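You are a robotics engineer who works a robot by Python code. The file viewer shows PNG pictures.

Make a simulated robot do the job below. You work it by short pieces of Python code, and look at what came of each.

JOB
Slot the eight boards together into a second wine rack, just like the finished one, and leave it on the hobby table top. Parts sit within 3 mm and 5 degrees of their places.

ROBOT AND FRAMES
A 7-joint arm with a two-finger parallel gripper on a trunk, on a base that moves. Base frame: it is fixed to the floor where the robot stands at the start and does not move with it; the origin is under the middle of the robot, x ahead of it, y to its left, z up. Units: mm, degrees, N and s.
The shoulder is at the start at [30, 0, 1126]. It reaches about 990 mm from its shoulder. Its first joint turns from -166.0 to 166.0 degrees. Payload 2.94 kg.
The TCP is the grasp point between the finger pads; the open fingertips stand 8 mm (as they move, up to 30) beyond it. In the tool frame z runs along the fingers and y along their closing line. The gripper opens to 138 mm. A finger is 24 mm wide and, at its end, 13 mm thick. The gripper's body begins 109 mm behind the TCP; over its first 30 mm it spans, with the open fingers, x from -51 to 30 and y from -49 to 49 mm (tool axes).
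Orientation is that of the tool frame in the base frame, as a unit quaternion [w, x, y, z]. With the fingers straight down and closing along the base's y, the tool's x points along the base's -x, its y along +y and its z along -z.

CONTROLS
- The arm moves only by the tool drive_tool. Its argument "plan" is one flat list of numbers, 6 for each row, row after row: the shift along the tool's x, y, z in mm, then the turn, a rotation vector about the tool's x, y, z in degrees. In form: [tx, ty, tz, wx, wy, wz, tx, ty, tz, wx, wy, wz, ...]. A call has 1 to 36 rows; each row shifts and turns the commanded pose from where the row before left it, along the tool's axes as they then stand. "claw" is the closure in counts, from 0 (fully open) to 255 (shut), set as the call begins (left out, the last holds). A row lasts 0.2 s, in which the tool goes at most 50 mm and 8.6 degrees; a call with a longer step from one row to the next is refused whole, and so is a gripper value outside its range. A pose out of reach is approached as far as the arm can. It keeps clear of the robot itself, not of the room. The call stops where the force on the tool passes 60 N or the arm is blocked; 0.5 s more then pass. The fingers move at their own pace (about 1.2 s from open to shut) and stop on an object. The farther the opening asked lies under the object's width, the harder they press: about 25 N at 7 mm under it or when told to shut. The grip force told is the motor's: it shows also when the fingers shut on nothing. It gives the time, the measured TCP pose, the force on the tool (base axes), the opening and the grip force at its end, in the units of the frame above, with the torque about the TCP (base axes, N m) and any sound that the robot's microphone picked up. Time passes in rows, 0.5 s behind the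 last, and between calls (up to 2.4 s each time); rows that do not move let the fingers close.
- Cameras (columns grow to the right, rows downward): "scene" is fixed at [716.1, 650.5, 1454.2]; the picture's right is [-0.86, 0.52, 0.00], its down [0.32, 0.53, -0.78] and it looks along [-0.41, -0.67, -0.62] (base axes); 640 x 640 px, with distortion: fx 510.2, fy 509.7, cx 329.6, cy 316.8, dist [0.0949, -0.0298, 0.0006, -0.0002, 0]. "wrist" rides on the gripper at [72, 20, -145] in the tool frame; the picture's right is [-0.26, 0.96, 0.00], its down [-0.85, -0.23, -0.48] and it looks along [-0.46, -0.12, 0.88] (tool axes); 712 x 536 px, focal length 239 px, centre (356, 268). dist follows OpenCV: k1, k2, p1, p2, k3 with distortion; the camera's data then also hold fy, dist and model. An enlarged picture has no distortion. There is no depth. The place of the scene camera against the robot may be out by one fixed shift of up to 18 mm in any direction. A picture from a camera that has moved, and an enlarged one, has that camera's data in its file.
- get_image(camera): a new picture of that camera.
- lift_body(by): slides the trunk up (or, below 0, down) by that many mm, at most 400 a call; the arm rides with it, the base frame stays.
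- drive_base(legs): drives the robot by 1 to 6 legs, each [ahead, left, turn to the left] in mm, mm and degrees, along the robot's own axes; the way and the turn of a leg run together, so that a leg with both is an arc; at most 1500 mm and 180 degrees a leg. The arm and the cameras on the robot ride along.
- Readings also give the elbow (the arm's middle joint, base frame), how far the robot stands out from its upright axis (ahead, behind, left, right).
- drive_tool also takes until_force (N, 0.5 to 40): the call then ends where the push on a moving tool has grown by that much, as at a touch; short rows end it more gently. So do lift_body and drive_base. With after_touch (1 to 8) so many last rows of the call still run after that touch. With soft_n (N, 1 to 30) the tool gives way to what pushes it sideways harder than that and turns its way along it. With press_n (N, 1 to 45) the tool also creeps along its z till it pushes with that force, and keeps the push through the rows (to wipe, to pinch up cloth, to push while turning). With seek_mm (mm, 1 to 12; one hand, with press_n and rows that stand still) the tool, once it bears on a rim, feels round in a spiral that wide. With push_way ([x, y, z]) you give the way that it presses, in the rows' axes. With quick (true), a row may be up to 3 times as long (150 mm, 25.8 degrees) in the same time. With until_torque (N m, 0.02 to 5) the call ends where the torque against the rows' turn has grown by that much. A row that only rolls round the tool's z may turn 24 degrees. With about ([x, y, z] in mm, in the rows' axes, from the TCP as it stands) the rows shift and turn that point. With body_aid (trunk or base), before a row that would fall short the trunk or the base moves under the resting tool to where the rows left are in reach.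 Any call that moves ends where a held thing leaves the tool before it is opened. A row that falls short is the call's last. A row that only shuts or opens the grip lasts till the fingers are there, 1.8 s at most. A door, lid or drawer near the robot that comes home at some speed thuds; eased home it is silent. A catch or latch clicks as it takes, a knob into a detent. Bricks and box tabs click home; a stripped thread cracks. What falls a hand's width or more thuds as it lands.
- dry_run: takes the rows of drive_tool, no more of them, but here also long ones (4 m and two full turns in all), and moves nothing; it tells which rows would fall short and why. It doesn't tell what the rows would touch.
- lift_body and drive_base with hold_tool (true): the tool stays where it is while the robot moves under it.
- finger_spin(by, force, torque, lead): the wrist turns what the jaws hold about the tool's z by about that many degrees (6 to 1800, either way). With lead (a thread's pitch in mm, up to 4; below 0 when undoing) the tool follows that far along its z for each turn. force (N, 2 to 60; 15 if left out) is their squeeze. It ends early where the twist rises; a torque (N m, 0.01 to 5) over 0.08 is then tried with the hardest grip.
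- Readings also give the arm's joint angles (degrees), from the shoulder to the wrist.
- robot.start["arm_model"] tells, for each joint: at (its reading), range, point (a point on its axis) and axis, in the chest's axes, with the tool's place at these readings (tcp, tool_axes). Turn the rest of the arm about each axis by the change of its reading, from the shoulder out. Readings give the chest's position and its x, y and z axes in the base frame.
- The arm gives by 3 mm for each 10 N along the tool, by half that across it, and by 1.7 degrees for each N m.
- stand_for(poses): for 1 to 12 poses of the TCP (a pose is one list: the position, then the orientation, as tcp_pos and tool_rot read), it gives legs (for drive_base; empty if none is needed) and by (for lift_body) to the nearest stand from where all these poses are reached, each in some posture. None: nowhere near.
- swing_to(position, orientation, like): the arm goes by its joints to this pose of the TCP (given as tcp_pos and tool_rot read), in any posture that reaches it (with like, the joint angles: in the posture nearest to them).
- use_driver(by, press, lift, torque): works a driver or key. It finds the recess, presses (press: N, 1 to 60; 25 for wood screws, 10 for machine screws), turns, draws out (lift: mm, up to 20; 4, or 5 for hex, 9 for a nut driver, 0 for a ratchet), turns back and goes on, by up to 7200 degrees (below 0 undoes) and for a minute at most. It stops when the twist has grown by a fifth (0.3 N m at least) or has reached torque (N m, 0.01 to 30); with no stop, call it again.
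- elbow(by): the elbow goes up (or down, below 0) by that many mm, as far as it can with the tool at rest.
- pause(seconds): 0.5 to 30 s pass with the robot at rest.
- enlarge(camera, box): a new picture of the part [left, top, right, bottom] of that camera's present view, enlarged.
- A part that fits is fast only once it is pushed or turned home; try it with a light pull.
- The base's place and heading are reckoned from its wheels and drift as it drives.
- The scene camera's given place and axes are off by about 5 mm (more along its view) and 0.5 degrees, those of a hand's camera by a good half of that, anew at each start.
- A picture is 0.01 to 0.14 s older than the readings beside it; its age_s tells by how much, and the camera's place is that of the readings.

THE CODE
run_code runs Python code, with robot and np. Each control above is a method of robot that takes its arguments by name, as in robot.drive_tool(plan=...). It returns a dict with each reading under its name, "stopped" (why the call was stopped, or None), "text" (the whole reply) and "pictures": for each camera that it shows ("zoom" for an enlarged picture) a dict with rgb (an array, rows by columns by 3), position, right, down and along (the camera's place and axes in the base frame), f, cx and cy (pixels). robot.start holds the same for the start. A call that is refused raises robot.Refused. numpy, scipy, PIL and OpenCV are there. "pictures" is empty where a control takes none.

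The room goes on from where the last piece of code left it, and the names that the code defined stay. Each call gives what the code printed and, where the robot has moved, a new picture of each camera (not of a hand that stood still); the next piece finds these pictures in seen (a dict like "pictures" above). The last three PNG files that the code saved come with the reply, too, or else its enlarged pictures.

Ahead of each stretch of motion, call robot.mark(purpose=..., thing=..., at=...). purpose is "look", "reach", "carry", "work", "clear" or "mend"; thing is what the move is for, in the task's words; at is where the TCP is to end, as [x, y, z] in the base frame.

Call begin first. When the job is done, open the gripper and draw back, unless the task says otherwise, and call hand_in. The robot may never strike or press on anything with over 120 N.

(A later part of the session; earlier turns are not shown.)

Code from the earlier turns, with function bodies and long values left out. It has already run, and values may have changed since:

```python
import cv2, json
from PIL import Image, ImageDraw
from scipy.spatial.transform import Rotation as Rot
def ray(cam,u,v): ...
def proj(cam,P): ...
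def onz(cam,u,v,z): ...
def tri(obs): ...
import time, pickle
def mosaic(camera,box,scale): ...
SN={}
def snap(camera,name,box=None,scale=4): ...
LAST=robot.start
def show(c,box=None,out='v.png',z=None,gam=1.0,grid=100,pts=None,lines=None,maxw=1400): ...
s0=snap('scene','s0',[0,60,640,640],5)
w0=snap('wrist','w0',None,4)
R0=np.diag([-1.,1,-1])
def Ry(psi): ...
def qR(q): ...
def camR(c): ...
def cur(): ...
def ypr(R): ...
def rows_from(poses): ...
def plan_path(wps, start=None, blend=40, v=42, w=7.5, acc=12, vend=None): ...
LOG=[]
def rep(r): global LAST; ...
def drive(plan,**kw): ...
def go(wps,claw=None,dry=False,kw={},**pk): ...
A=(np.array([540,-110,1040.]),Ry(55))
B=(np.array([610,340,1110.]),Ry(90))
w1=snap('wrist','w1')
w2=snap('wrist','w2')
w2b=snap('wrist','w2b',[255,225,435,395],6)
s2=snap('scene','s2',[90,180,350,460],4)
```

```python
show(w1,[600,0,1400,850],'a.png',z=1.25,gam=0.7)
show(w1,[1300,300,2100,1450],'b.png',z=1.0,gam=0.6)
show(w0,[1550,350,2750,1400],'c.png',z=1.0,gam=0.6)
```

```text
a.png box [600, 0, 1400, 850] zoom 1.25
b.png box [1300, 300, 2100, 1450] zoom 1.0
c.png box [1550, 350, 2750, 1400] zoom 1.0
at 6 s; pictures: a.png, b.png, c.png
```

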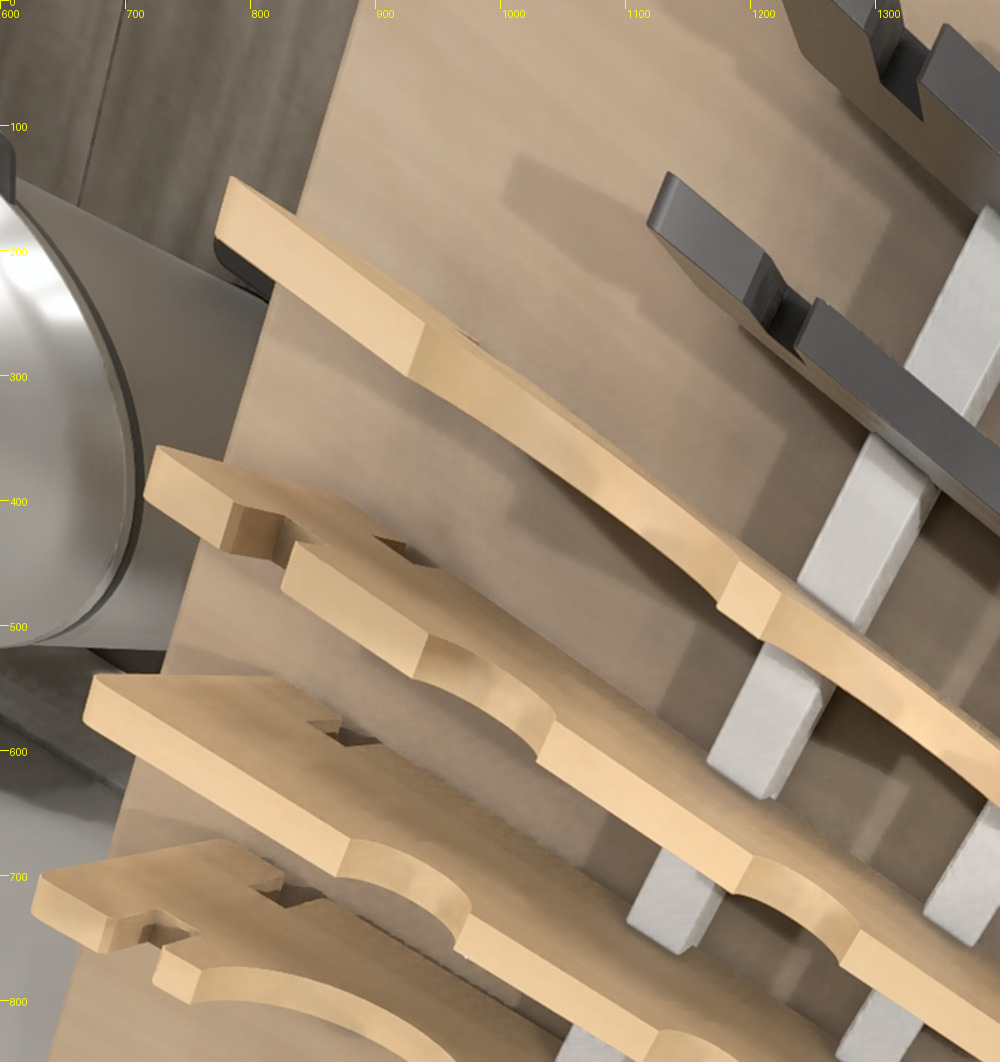

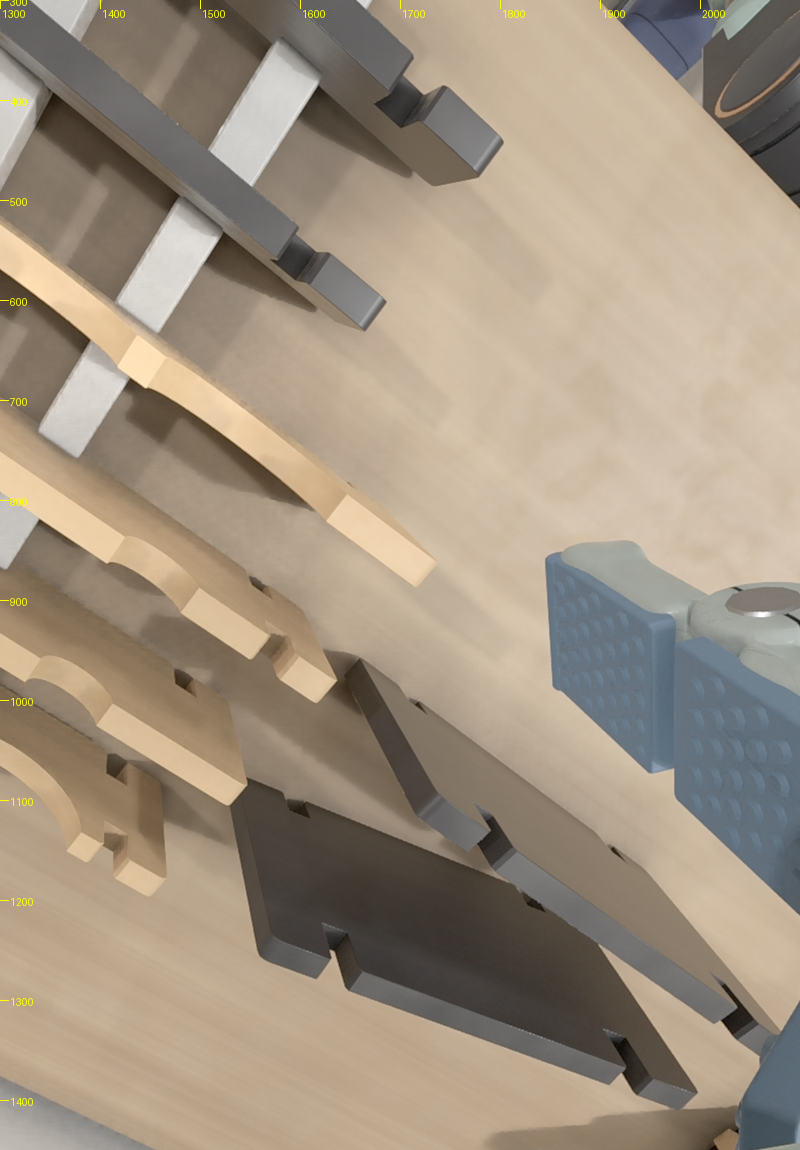

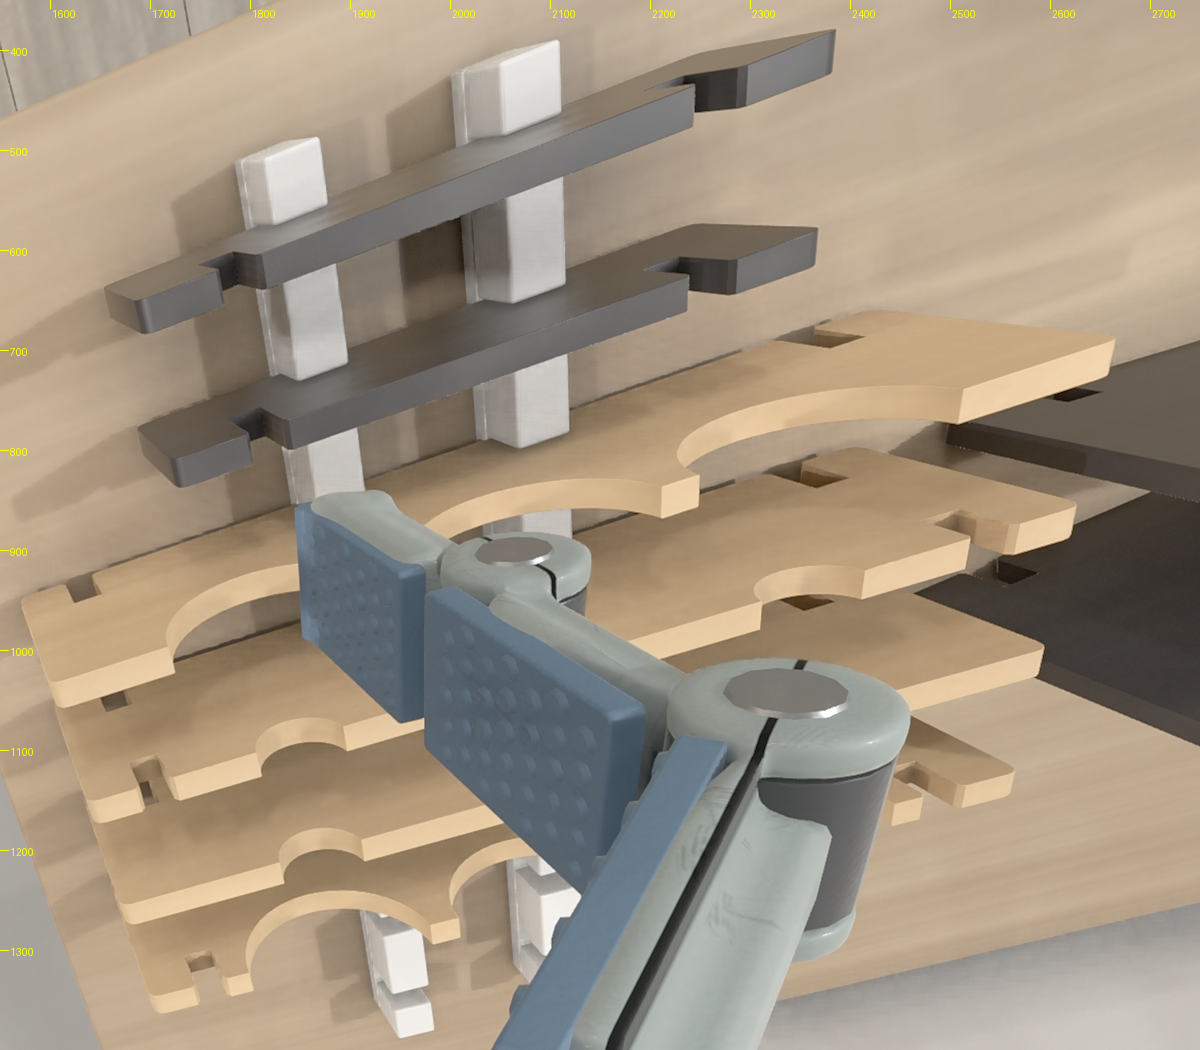

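```python
show(s0,[300,1000,1400,1900],'a.png',z=1.25,gam=0.6)
show(s0,[700,1500,1500,2380],'b.png',z=1.25,gam=0.5)
show(w2,[1100,0,1650,560],'c.png',z=2,gam=0.6)
```

```text
a.png box [300, 1000, 1400, 1900] zoom 1.25
b.png box [700, 1500, 1500, 2380] zoom 1.25
c.png box [1100, 0, 1650, 560] zoom 2
at 6 s; pictures: a.png, b.png, c.png
```

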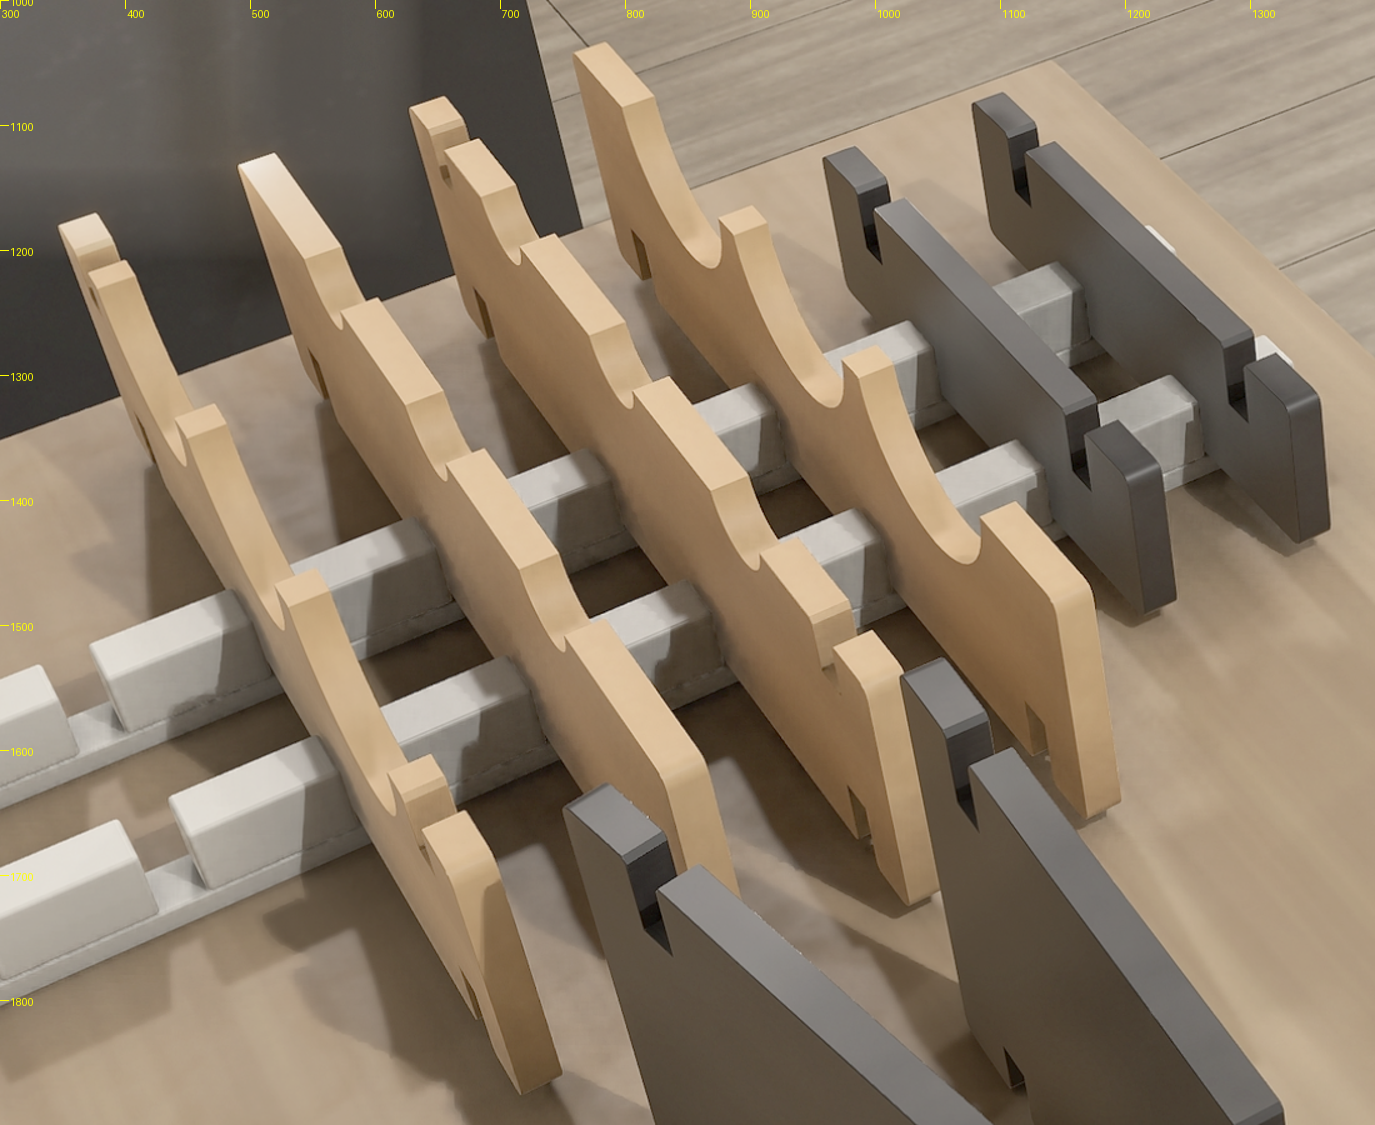

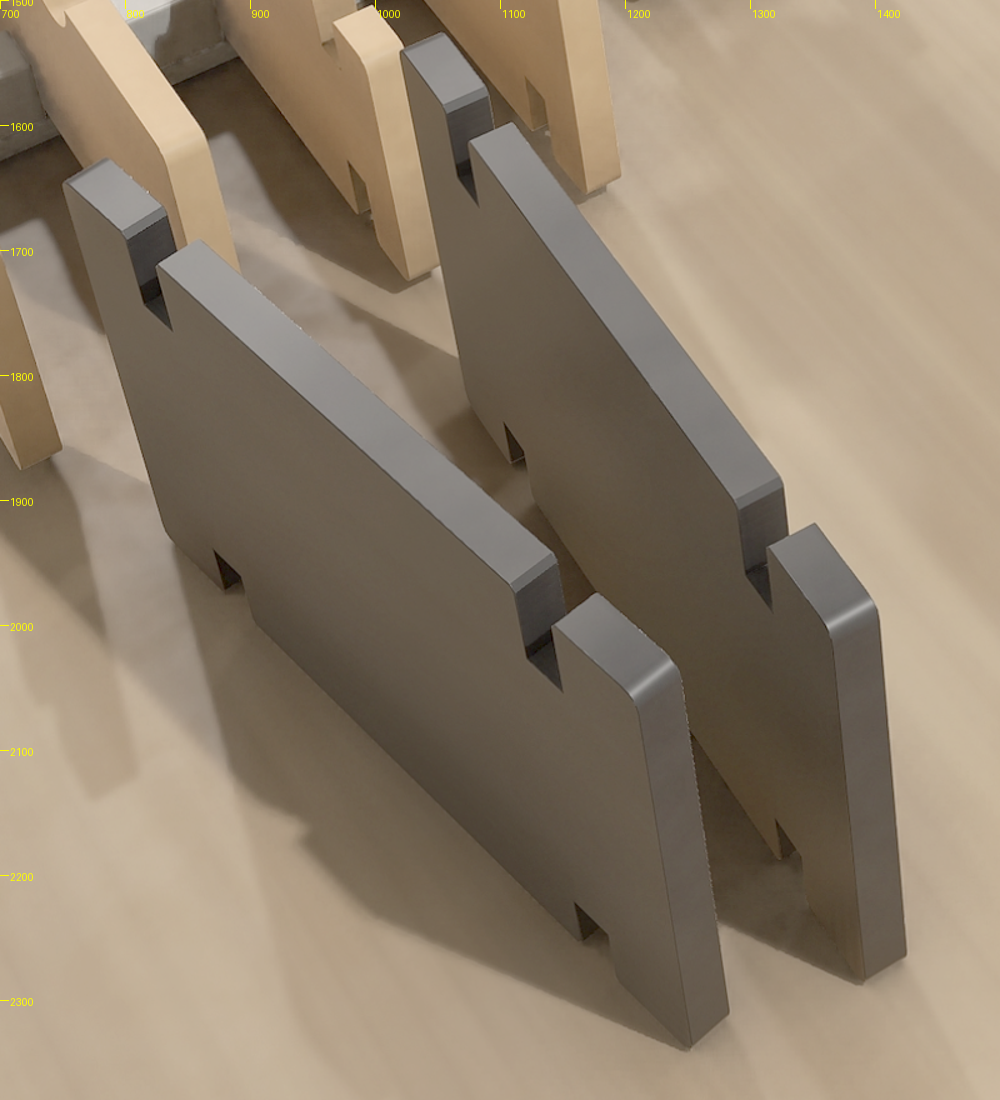

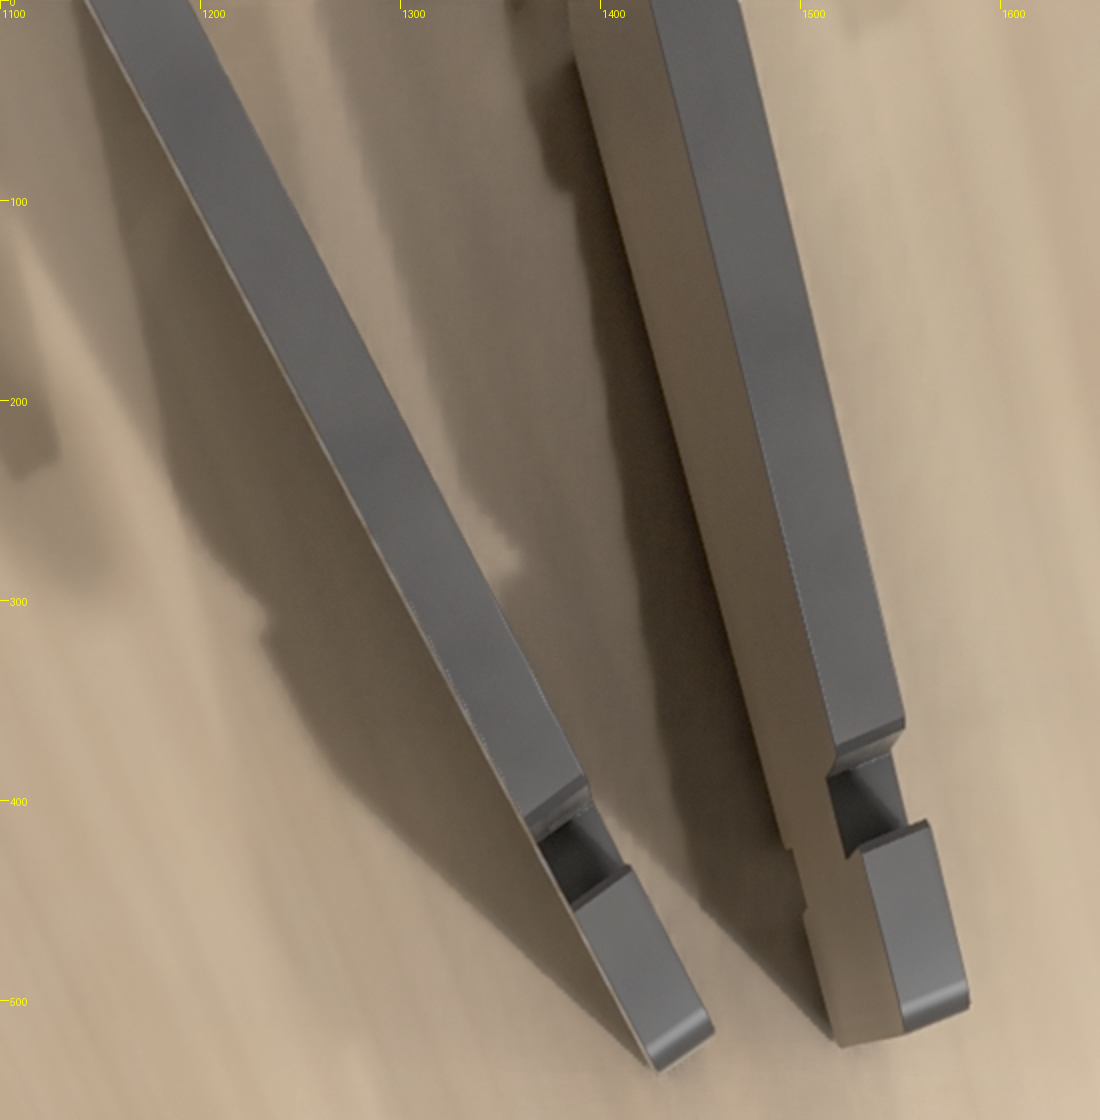

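```python
from scipy.optimize import least_squares
s0a=lambda x,y:('s0',300+x/1.25,1000+y/1.25);s0b=lambda x,y:('s0',700+x/1.25,1500+y/1.25)
w1a=lambda x,y:('w1',600+x/1.25,y/1.25);w1b=lambda x,y:('w1',1300+x,300+y);w0c=lambda x,y:('w0',1550+x,350+y);w2c=lambda x,y:('w2',1100+x/2,y/2)
OB={'TB1n':[s0a(655,97),w1a(425,321),w0c(170,650)],'TB1f':[s0a(623,107),w1a(409,375),w0c(174,672)],
'TB2n':[s0a(752,206),w1a(739,561)],'TB2f':[s0a(719,218),w1a(717,607)],'TB3n':[s0a(767,222),w1a(782,593)],'TB3f':[s0a(734,234),w1a(760,640)],
'TB4n':[s0a(877,344),w1b(139,334),w0c(661,486)],'TB4f':[s0a(841,357),w1b(118,368),w0c(662,518)],
'TB5n':[s0a(892,362),w1b(166,354),w0c(699,475)],'TB5f':[s0a(857,375),w1b(145,388),w0c(699,507)],
'TB6n':[s0a(1016,502),w1b(347,493),w0c(963,388)],'TB6f':[s0a(980,516),w1b(327,520),w0c(959,424)],
'LS1n':[s0a(516,184),w1a(430,633)],'LS1f':[s0a(483,196),w1a(414,676),w0c(261,776)],
'LS2n':[s0a(553,234),w1a(556,720),w0c(344,729)],'LS2f':[s0a(520,246),w1a(537,762),w0c(347,750)],
'LS3n':[s0a(625,322),w1a(753,856)],'LS3f':[s0a(590,335),w1a(733,893)],'LS4n':[s0a(668,377),w1a(861,930)],'LS4f':[s0a(633,391),w1a(839,965)],
'LS5n':[s0a(748,476),w1b(125,536),w0c(761,602)],'LS5f':[s0a(711,490),w1b(106,563),w0c(760,629)],
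'LS6n':[s0a(797,538),w1b(200,588),w0c(864,569)],'LS6f':[s0a(760,553),w1b(181,612),w0c(862,598)],
'F2_1in':[s0a(905,199),w1a(828,304),w0c(290,418)],'F2_1if':[s0a(875,210),w1a(806,358),w0c(295,448)],
'F2_2in':[s0a(1095,396),w1b(297,226),w0c(688,276)],'F2_2if':[s0a(1062,408),w1b(275,259),w0c(687,311)],
'F2_2on':[s0a(1118,420),w1b(330,254),w0c(738,260)],'F2_2of':[s0a(1086,433),w1b(309,285),w0c(736,293)],
'F1_1in':[s0a(1055,142),w1a(950,25),w0c(265,256)],'F1_1if':[s0a(1026,153),w1a(922,82),w0c(270,288)],
'F1_2in':[s0a(1252,328),w1b(412,55),w0c(694,87)],'F1_2if':[s0a(1220,340),w1b(388,92),w0c(693,126)],
'U1_1in':[s0b(513,123),w1b(513,849)],'U1_1if':[s0b(470,141),w1b(497,872)],
'U1_2in':[s0b(780,476),w2c(903,715),w1b(735,1005)],'U1_2if':[s0b(733,498),w2c(835,743),w1b(717,1022)],
'U1_2on':[s0b(815,523),w2c(930,827)],'U1_2of':[s0b(767,547),w2c(862,853)],
'U2_1in':[s0b(200,239),w1b(362,969)],'U2_1if':[s0b(157,263),w1b(349,990)],
'U2_2in':[s0b(551,550),w2c(582,770),w1b(625,1067)],'U2_2if':[s0b(508,580),w2c(524,817),w1b(609,1085)],
'U2_2on':[s0b(596,593),w2c(632,871),w1b(654,1078)],'U2_2of':[s0b(552,625),w2c(575,913),w1b(637,1096)],
'TS1n':[s0a(341,247),w1a(351,841)],'TS1f':[s0a(305,260),w1a(336,877),w0c(283,881)],
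'TS6n':[s0a(605,620),w1b(113,705)],'TS6f':[s0a(565,636),w1b(97,726)],
'LB1n':[s0a(135,273),w1a(203,971)],'LB1f':[s0a(97,286),w1a(190,1003),w0c(252,990)],
'LB6n':[s0a(430,756),w1b(82,833)],'LB6f':[s0a(388,772),w1b(67,852)],
}
def corr(c,d):
    R=camR(c);c2=dict(c);c2['position']=c['position']+R@d[:3];R2=R@Rot.from_rotvec(d[3:6],degrees=True).as_matrix()
    c2['right'],c2['down'],c2['along']=R2.T;return c2
names=list(OB);P0=np.array([tri([(SN[n],u,v) for n,u,v in OB[k]])[0] for k in names]);wn=['w0','w1','w2']
def res(x):
    C={'s0':corr(s0,x[:6])}
    for i,n in enumerate(wn): C[n]=corr(SN[n],x[6:12]+x[12+6*i:18+6*i])
    P=x[30:].reshape(-1,3);r=[]
    for k,p in zip(names,P):
        for n,u,v in OB[k]: r+=list(proj(C[n],p)[0]-[u+.4,v+.4])
    return np.r_[r,x[:3]/10,x[3:6]/.5,x[6:9]/2.5,x[9:12]/.3,(x[12:30].reshape(3,6)/[.4,.4,.4,.06,.06,.06]).ravel()]
sol=least_squares(res,np.r_[np.zeros(30),P0.ravel()],loss='soft_l1')
print(sol.x[:30].reshape(5,6),np.std(sol.fun),np.abs(sol.fun).max())
PT=dict(zip(names,sol.x[30:].reshape(-1,3)))
for k in names: print(k,PT[k])
```

```text
[[10.49 -0.6   2.1   0.19  0.35 -0.17]
 [-3.29 -1.37 -0.76 -0.01 -0.12  0.17]
 [ 0.07 -0.14  0.01 -0.01 -0.02  0.02]
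 [-0.27  0.06  0.05  0.01  0.   -0.03]
 [ 0.11  0.04 -0.08  0.    0.01  0.01]] 0.7010178656522648 3.8292812592962946
TB1n [ 514.21 -310.69  840.16]
TB1f [ 525.55 -309.97  838.64]
TB2n [ 507.43 -231.76  838.57]
TB2f [ 518.94 -230.66  838.69]
TB3n [ 506.3  -219.87  839.09]
TB3f [ 517.97 -218.35  839.59]
TB4n [ 498.95 -140.64  838.99]
TB4f [ 510.99 -139.3   839.46]
TB5n [ 498.02 -129.3   839.59]
TB5f [ 509.98 -128.02  839.97]
TB6n [490.99 -49.46 838.93]
TB6f [502.58 -48.41 839.51]
LS1n [ 569.56 -283.04  838.77]
LS1f [ 580.85 -281.93  838.8 ]
LS2n [ 567.16 -249.18  838.91]
LS2f [ 578.36 -248.26  838.64]
LS3n [ 561.8  -191.96  838.65]
LS3f [ 573.17 -190.92  838.78]
LS4n [ 558.92 -158.15  838.72]
LS4f [ 570.35 -157.28  838.6 ]
LS5n [ 553.63 -100.89  838.74]
LS5f [565.2  -99.83 839.13]
LS6n [550.59 -67.   838.54]
LS6f [562.   -66.01 838.98]
F2_1in [ 451.4  -250.67  808.9 ]
F2_1if [ 463.17 -249.02  808.13]
F2_2in [ 439.48 -118.42  809.28]
F2_2if [ 451.2  -117.51  809.64]
F2_2on [ 438.34 -103.43  809.76]
F2_2of [ 449.49 -102.34  809.71]
F1_1in [ 394.27 -256.34  810.72]
F1_1if [ 405.37 -255.55  810.39]
F1_2in [ 382.45 -123.76  810.02]
F1_2if [ 393.8  -122.71  810.16]
U1_1in [542.58  83.63 879.3 ]
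U1_1if [553.89  85.64 880.73]
U1_2in [534.19 217.07 879.46]
U1_2if [545.57 217.76 880.18]
U1_2on [533.21 232.73 879.61]
U1_2of [544.83 233.08 879.52]
U2_1in [620.98  81.61 879.23]
U2_1if [632.14  84.82 880.14]
U2_2in [585.48 210.09 880.13]
U2_2if [596.5  213.3  880.67]
U2_2on [581.56 225.38 880.05]
U2_2of [592.73 228.37 880.35]
TS1n [ 627.55 -277.56  838.54]
TS1f [ 638.87 -276.97  837.91]
TS6n [608.25 -61.46 838.73]
TS6f [619.59 -60.61 838.82]
LB1n [ 686.36 -295.05  839.32]
LB1f [ 697.93 -294.95  838.37]
LB6n [663.63 -33.54 838.38]
LB6f [674.78 -32.68 839.01]
at 6 s; pictures: none, as the robot has not moved
```

```python
from scipy.ndimage import map_coordinates,gaussian_filter
G=dict(T=11.7,ws=12.2,ch=1.6,chd=2.0,rc=5.,Lb=216.,sb=74.2,Hf=56.,Hu=131.,df=21.,dub=21.,dut=21.,Lr=340.,sr=145.,Hr=85.,drb=21.,drt=21.,p=91.3,cb=39.8,db=30.,cs=17.,ds=14.)
def profile(kind,g):
    L=(g['Lb'] if kind in('F','U') else g['Lr'])/2;H={'F':g['Hf'],'U':g['Hu']}.get(kind,g['Hr']);s=g['sb'] if kind in('F','U') else g['sr']
    db={'F':None,'U':g['dub']}.get(kind,g['drb']);dt={'F':g['df'],'U':g['dut'],'LB':g['drt'],'LS':g['drt']}.get(kind)
    w=g['ws']/2;c=g['ch'];cd=g['chd'];r=g['rc'];P=[]
    def arc(cx,cy,a0):
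        for a in np.radians(a0+np.linspace(0,90,4)): P.append((cx+r*np.cos(a),cy+r*np.sin(a),0))
    def slot(x,y,d,sg):
        for a,b in[(-w-c,0),(-w,cd),(-w,d),(w,d),(w,cd),(w+c,0)]: P.append((x+sg*a,y+sg*b,1))
    arc(-L+r,r,180)
    if db: slot(-s,0,db,1);slot(s,0,db,1)
    arc(L-r,r,270);arc(L-r,H-r,0)
    if dt: slot(s,H,dt,-1)
    if len(kind)==2:
        cc,dd=(g['cb'],g['db']) if kind[1]=='B' else (g['cs'],g['ds']);Rr=(cc*cc+dd*dd)/2/dd;a0=np.arctan2(cc,Rr-dd)
        for x in(g['p'],0,-g['p']):
            for i,a in enumerate(np.linspace(a0,-a0,15)): P.append((x+Rr*np.sin(a),H-dd+Rr-Rr*np.cos(a),int(i in(0,14))))
    if dt: slot(-s,H,dt,-1)
    arc(-L+r,H-r,90)
    P=np.array(P);P[:,1]-=H   # origin: middle of the top edge
    return P
def bR(q): return Rot.from_euler('ZYX',q[3:6],degrees=True).as_matrix()   # yaw, pitch, lean
KIND=dict(F1='F',F2='F',TB='TB',LS='LS',TS='TS',LB='LB',U1='U',U2='U')
def sampling(kind,g,step=3.):
    P=profile(kind,g);n=len(P);S=[]
    for i in range(n):
        j=(i+1)%n;l=np.linalg.norm(P[j,:2]-P[i,:2]);m=max(1,int(l/step))
        for a in(np.arange(m)+.5)/m:
            for sd in(-.5,.5): S.append((i,j,a,sd,0))
        if P[i,2]:
            for sd in np.linspace(-.33,.33,5): S.append((i,j,0,sd,1))
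    return np.array(S)
def local(kind,g,S):
    P=profile(kind,g);i=S[:,0].astype(int);j=S[:,1].astype(int);Q=P[i,:2]+(P[j,:2]-P[i,:2])*S[:,2:3]
    D=P[j,:2]-P[i,:2];D/=np.linalg.norm(D,axis=1)[:,None];D=np.c_[D[:,0],0*D[:,0],D[:,1]];D[S[:,4]==1]=[0,1,0]
    return np.c_[Q[:,0],S[:,3]*g['T'],Q[:,1]],D
def occluded(o,X,poses,g,shr=0.12):
    occ=np.zeros(len(X),bool)
    for b,q in poses.items():
        P=profile(KIND[b],g)[:,:2];lo=P.min(0);hi=P.max(0);k=10
        m=np.zeros((int((hi[1]-lo[1])*k)+9,int((hi[0]-lo[0])*k)+9),np.uint8);cv2.fillPoly(m,[np.round((P-lo)*k+4).astype(np.int32)],1);m=cv2.erode(m,np.ones((5,5),np.uint8))
        R=bR(q);a=R.T@(o-q[:3]);d=(X-q[:3])@R-a;d[np.abs(d)<1e-9]=1e-9
        bl=np.array([lo[0],-g['T']/2+shr,lo[1]]);bh=np.array([hi[0],g['T']/2-shr,hi[1]])
        t1=(bl-a)/d;t2=(bh-a)/d;tn=np.minimum(t1,t2).max(1).clip(0,None);tf=np.maximum(t1,t2).min(1).clip(None,1);I=np.where(tf>tn)[0]
        if not len(I): continue
        tt=tn[I,None]+(tf-tn)[I,None]*np.linspace(0,1,40);Y=a+d[I,None,:]*tt[...,None]
        occ[I]|=m[np.round((Y[...,2]-lo[1])*k+4).astype(int),np.round((Y[...,0]-lo[0])*k+4).astype(int)].any(1)
    return occ
CAL=dict(scene=sol.x[:6].copy(),wrist=sol.x[6:12].copy());DV={}
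def vkey(c): return c['state']['t'] if c['cam']=='wrist' else None
def CC(c,cal=None,dv=None):
    cal=cal or CAL;dv=DV if dv is None else dv
    return corr(c,cal[c['cam']]+dv.get(vkey(c),np.zeros(6)))
def overlay(c,poses,box=None,out='a.png',g=None,step=1.0,**k):
    g=g or G;cc=CC(c);pts=[]
    for b,q in poses.items():
        X,D=local(KIND[b],g,sampling(KIND[b],g,step));X=X@bR(q).T+q[:3];X=X[(X-cc['position'])@cc['along']>20]
        if len(X): pts+=list(proj(cc,X[~occluded(cc['position'],X,poses,g)]))
    if box=='auto': p=np.array(pts);box=list(p.min(0)-40)+list(p.max(0)+40)
    show(c,box,out,pts=pts,**k)
def mk(a,b):
    A=(PT[a+'n']+PT[a+'f'])/2;B=(PT[b+'n']+PT[b+'f'])/2;d=B-A
    return np.r_[(A+B)/2,np.degrees(np.arctan2(d[1],d[0])),0,0]
PO={b:mk(b+'1',b+'6') for b in('TB','LS','TS','LB')};PO.update({b:mk(b+'_1i',b+'_2i') for b in('F1','F2','U1','U2')})
for b in PO: print(b,PO[b])
overlay(s0,PO,[300,1000,1500,2380],'a.png',gam=.6,step=2);overlay(w1,PO,[600,0,2100,1450],'b.png',gam=.6,step=2)
```

```text
TB [ 508.33 -179.63  839.31   95.05    0.      0.  ]
LS [ 565.75 -174.5   838.77   95.      0.      0.  ]
TS [ 623.56 -169.15  838.5    95.1     0.      0.  ]
LB [ 680.68 -164.06  838.77   95.01    0.      0.  ]
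F1 [ 393.97 -189.59  810.32   95.03    0.      0.  ]
F2 [ 451.31 -183.91  808.99   95.18    0.      0.  ]
U1 [544.06 151.03 879.92  93.6    0.     0.  ]
U2 [608.77 147.46 880.04 105.47   0.     0.  ]
a.png box [300, 1000, 1500, 2380] zoom 0.797
b.png box [600, 0, 2100, 1450] zoom 0.759
at 6 s; pictures: a.png, b.png
```

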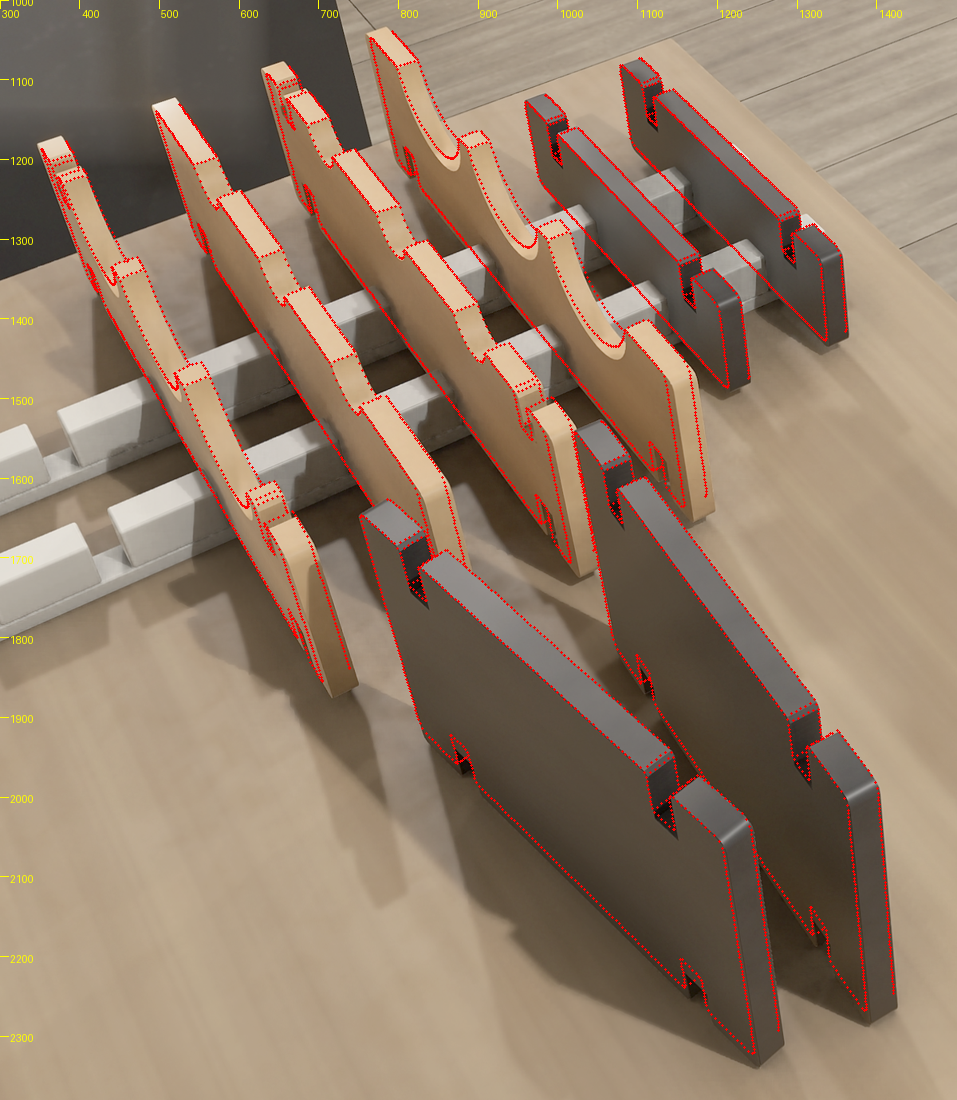

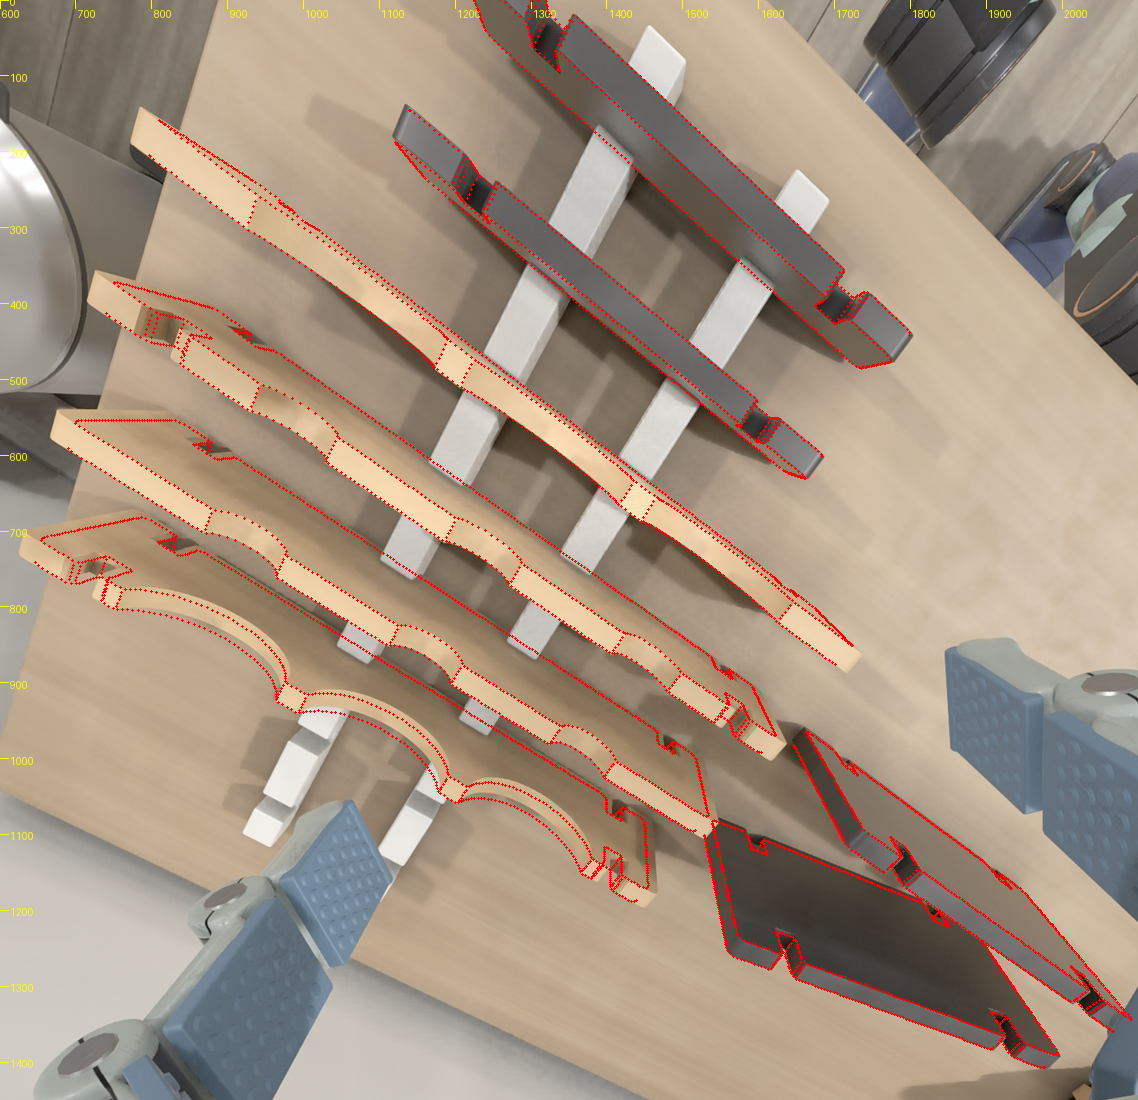

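```python
def feat(c):
    if 'feat' not in c:
        c['feat']=cv2.GaussianBlur(((c['rgb'].astype(np.float32)/255)**0.6*255),(0,0),1.0)
        f=cv2.GaussianBlur(c['rgb'].astype(np.float32),(0,0),2)
        m=((f[...,2]>f[...,0]*1.25+6)|(f[...,1]>f[...,0]*1.03+3)).astype(np.uint8)
        m=cv2.morphologyEx(m,cv2.MORPH_OPEN,np.ones((5,5),np.uint8))
        m=cv2.morphologyEx(m,cv2.MORPH_CLOSE,np.ones((15,15),np.uint8))|(c['rgb'].max(2)==0).astype(np.uint8)*(cv2.erode((c['rgb'].max(2)==0).astype(np.uint8),np.ones((5,5),np.uint8)))
        for poly in c.get('masks',[]): cv2.fillPoly(m,[np.array(poly,np.int32)],1)
        c['mask']=cv2.dilate(m,np.ones((15,15),np.uint8))
    return c['feat']
def match(c,cc,X,D,rng,thr=1.5):
    F=feat(c);p=proj(cc,X);t=proj(cc,X+D*.5)-p;ln=np.linalg.norm(t,axis=1);t/=ln[:,None]+1e-9;n=np.c_[-t[:,1],t[:,0]]
    H,W=F.shape[:2];ok=(p[:,0]>rng+3)&(p[:,1]>rng+3)&(p[:,0]<W-rng-3)&(p[:,1]<H-rng-3)&((X-cc['position'])@cc['along']>20)
    ok[ok]&=c['mask'][p[ok,1].astype(int),p[ok,0].astype(int)]==0
    s=np.arange(-rng-1,rng+1.01,.5);prof=0
    for a in(-2,0,2):
        Q=(p[:,None]+n[:,None]*s[None,:,None]+a*t[:,None]-.5).clip(-10,30000).astype(np.float32)
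        prof=prof+cv2.remap(F,Q[...,0],Q[...,1],cv2.INTER_LINEAR)/3
    gr=np.linalg.norm(prof[:,2:]-prof[:,:-2],axis=2)/np.sqrt(3);s=s[1:-1]
    lm=(gr[:,1:-1]>=gr[:,2:])&(gr[:,1:-1]>=gr[:,:-2]);sc=np.sqrt(gr[:,1:-1])*lm*np.exp(-.5*(s[1:-1]/(rng*.8))**2)
    k=sc.argmax(1)+1;I=np.arange(len(p));a,b,d=gr[I,k-1],gr[I,k],gr[I,k+1]
    off=s[k]+.5*np.clip(.5*(a-d)/(a-2*b+d-1e-9),-1,1);ok&=(b>thr)&(sc.max(1)>0)
    return ok,p+n*off[:,None],n,np.minimum(1,b/6)**.5*np.minimum(1,ln/0.7)**.5
def efit(views,P,free,rngs=(8,5,3,2.5),fg=(),fcal=(),fdv=False,prior=None,verbose=True,step=3.):
    # views: list of (snapshot,{board:pose key}); P: pose key -> 6-vector; free: pose keys
    global G
    P={k:np.array(v,float) for k,v in P.items()};P0={k:v.copy() for k,v in P.items()}
    dk=sorted({vkey(c) for c,_ in views if c['cam']=='wrist'}) if fdv else []
    x=np.concatenate([P[k] for k in free]+[[G[k] for k in fg]]+[CAL[k] for k in fcal]+[DV.get(k,np.zeros(6)) for k in dk])
    def un(x):
        Q=dict(P);i=0
        for k in free: Q[k]=x[i:i+6];i+=6
        g=dict(G)
        for k in fg: g[k]=x[i];i+=1
        cal=dict(CAL)
        for k in fcal: cal[k]=x[i:i+6];i+=6
        dv=dict(DV)
        for k in dk: dv[k]=x[i:i+6];i+=6
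        return Q,g,cal,dv
    for rng in rngs:
        Q,g,cal,dv=un(x);M=[]
        for c,bs in views:
            cc=CC(c,cal,dv);po={b:Q[k] for b,k in bs.items()};mm=[]
            for b,k in bs.items():
                if k not in free and not(fg or fcal or (fdv and c['cam']=='wrist')): continue
                if b in c.get('skip',()): continue
                S=sampling(KIND[b],g,step);X,D=local(KIND[b],g,S);R=bR(Q[k]);X=X@R.T+Q[k][:3];D=D@R.T
                v=~occluded(cc['position'],X,po,g)
                if v.sum()<3: continue
                ok,q,n,w=match(c,cc,X[v],D[v],rng)
                if ok.sum(): mm.append((b,k,S[v][ok],q[ok],n[ok],w[ok],local(KIND[b],g,S[v][ok])[0]))
            M.append((c,mm))
        def f(x,split=False):
            Q,g,cal,dv=un(x);r=[];lab=[]
            for c,mm in M:
                cc=CC(c,cal,dv)
                for b,k,S,q,n,w,X in mm:
                    if fg: X=local(KIND[b],g,S)[0]
                    e=((proj(cc,X@bR(Q[k]).T+Q[k][:3])-q)*n).sum(1)
                    if split: lab.append((c['name'],k,len(e),round(float(np.median(np.abs(e))),2)))
                    sc=max(.7,rng/4);r.append(w*np.sign(e)*sc*np.sqrt(np.log1p((e/sc)**2))/1.5)
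            if split: return lab
            for k in fcal: r.append(cal[k]/([10,10,10,.5,.5,.5] if k=='scene' else [2.5,2.5,2.5,.3,.3,.3]))
            for k in dk: r.append(dv[k]/[.3,.3,.3,.04,.04,.04])
            for k in free: r.append((Q[k]-P0[k])/(prior.get(k,30.) if prior else 30.))
            return np.concatenate(r)
        s=least_squares(f,x,method='lm',max_nfev=15*len(x));x=s.x
    Q,g,cal,dv=un(x);G=g;CAL.update(cal);DV.update(dv)
    sd=np.sqrt(np.diag(np.linalg.pinv(s.jac.T@s.jac)))
    if verbose:
        print(f(x,True))
        for i,k in enumerate(free): print(k,Q[k],'sd',sd[6*i:6*i+6])
        if fg: print({k:round(float(v),2) for k,v in G.items()})
        for k in fcal: print(k,CAL[k])
        for k in dk: print('dv',k,DV[k])
    return Q
G.update(Lr=352,sr=148,Hr=87,Hu=136,db=35,dub=17,drt=15,Hf=57)
ALL={b:b for b in KIND}
gm=[[(2040,1450),(2180,1180),(2200,1000),(2470,1000),(2470,1450)]]
for c in(w0,w1,w2): c['masks']=gm
t0=time.time()
V0=[(s0,ALL),(w0,ALL),(w1,ALL),(w2,ALL)]
PO=efit(V0,PO,list(ALL),rngs=(10,7,5,3,2.5,2.5),fg=list(G),fcal=('scene','wrist'),fdv=True)
print(time.time()-t0)
overlay(s0,PO,[300,1000,1400,1900],'a.png',gam=.6,step=2);overlay(w1,PO,[600,0,2100,1450],'b.png',gam=.6,step=2);overlay(s0,PO,[700,1500,1500,2380],'c.png',gam=.6,step=2)
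```

```text
[('s0', 'F1', 312, 0.25), ('s0', 'F2', 312, 0.22), ('s0', 'TB', 457, 0.1), ('s0', 'LS', 499, 0.14), ('s0', 'TS', 396, 0.13), ('s0', 'LB', 497, 0.18), ('s0', 'U1', 421, 0.33), ('s0', 'U2', 449, 0.28), ('w0', 'F1', 336, 0.28), ('w0', 'F2', 332, 0.26), ('w0', 'TB', 433, 0.2), ('w0', 'LS', 444, 0.28), ('w0', 'TS', 247, 0.27), ('w0', 'LB', 279, 0.27), ('w0', 'U1', 107, 0.19), ('w0', 'U2', 102, 0.27), ('w1', 'F1', 304, 0.29), ('w1', 'F2', 345, 0.26), ('w1', 'TB', 463, 0.26), ('w1', 'LS', 555, 0.25), ('w1', 'TS', 467, 0.25), ('w1', 'LB', 550, 0.21), ('w1', 'U1', 421, 0.23), ('w1', 'U2', 407, 0.25), ('w2', 'U1', 250, 0.24), ('w2', 'U2', 321, 0.32)]
F1 [ 393.73 -190.35  809.66   95.01   -0.04   -0.01] sd [0.83 0.76 2.52 0.11 0.08 0.08]
F2 [ 451.09 -185.36  809.63   94.99   -0.05   -0.08] sd [0.92 0.82 2.52 0.11 0.08 0.08]
TB [ 508.45 -180.39  839.45   94.99   -0.04   -0.03] sd [1.01 0.89 2.49 0.11 0.05 0.07]
LS [ 565.85 -175.36  839.43   94.99   -0.05   -0.03] sd [1.12 0.98 2.49 0.11 0.05 0.07]
TS [ 623.21 -170.37  839.42   95.     -0.06   -0.06] sd [1.23 1.06 2.48 0.11 0.05 0.07]
LB [ 680.54 -165.31  839.41   95.     -0.06   -0.12] sd [1.35 1.15 2.48 0.11 0.05 0.07]
U1 [544.52 150.76 881.01  93.4   -0.05  -0.01] sd [0.99 0.94 2.49 0.11 0.06 0.06]
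U2 [609.21 147.05 880.94 105.36  -0.1   -0.09] sd [1.12 1.05 2.48 0.11 0.06 0.06]
{'T': 11.74, 'ws': 12.45, 'ch': 1.41, 'chd': 1.99, 'rc': 4.82, 'Lb': 218.01, 'sb': 74.52, 'Hf': 59.44, 'Hu': 138.13, 'df': 24.95, 'dub': 19.01, 'dut': 25.12, 'Lr': 353.71, 'sr': 149.03, 'Hr': 89.36, 'drb': 24.77, 'drt': 20.19, 'p': 91.38, 'cb': 39.72, 'db': 37.99, 'cs': 16.78, 'ds': 14.92}
scene [10.23 -2.25  2.45  0.07  0.35  0.04]
wrist [-3.57 -3.11 -1.69 -0.27 -0.21  0.26]
dv 0.0 [ 0.1  -0.1  -0.07 -0.02 -0.02  0.02]
dv 2.6 [-0.28 -0.02  0.16  0.03  0.04 -0.05]
dv 6.1 [ 0.13  0.07 -0.11 -0.01 -0.02  0.04]
57.07033729553223
a.png box [300, 1000, 1400, 1900] zoom 1.222
b.png box [600, 0, 2100, 1450] zoom 0.759
c.png box [700, 1500, 1500, 2380] zoom 1.25
at 6 s; pictures: a.png, b.png, c.png
```

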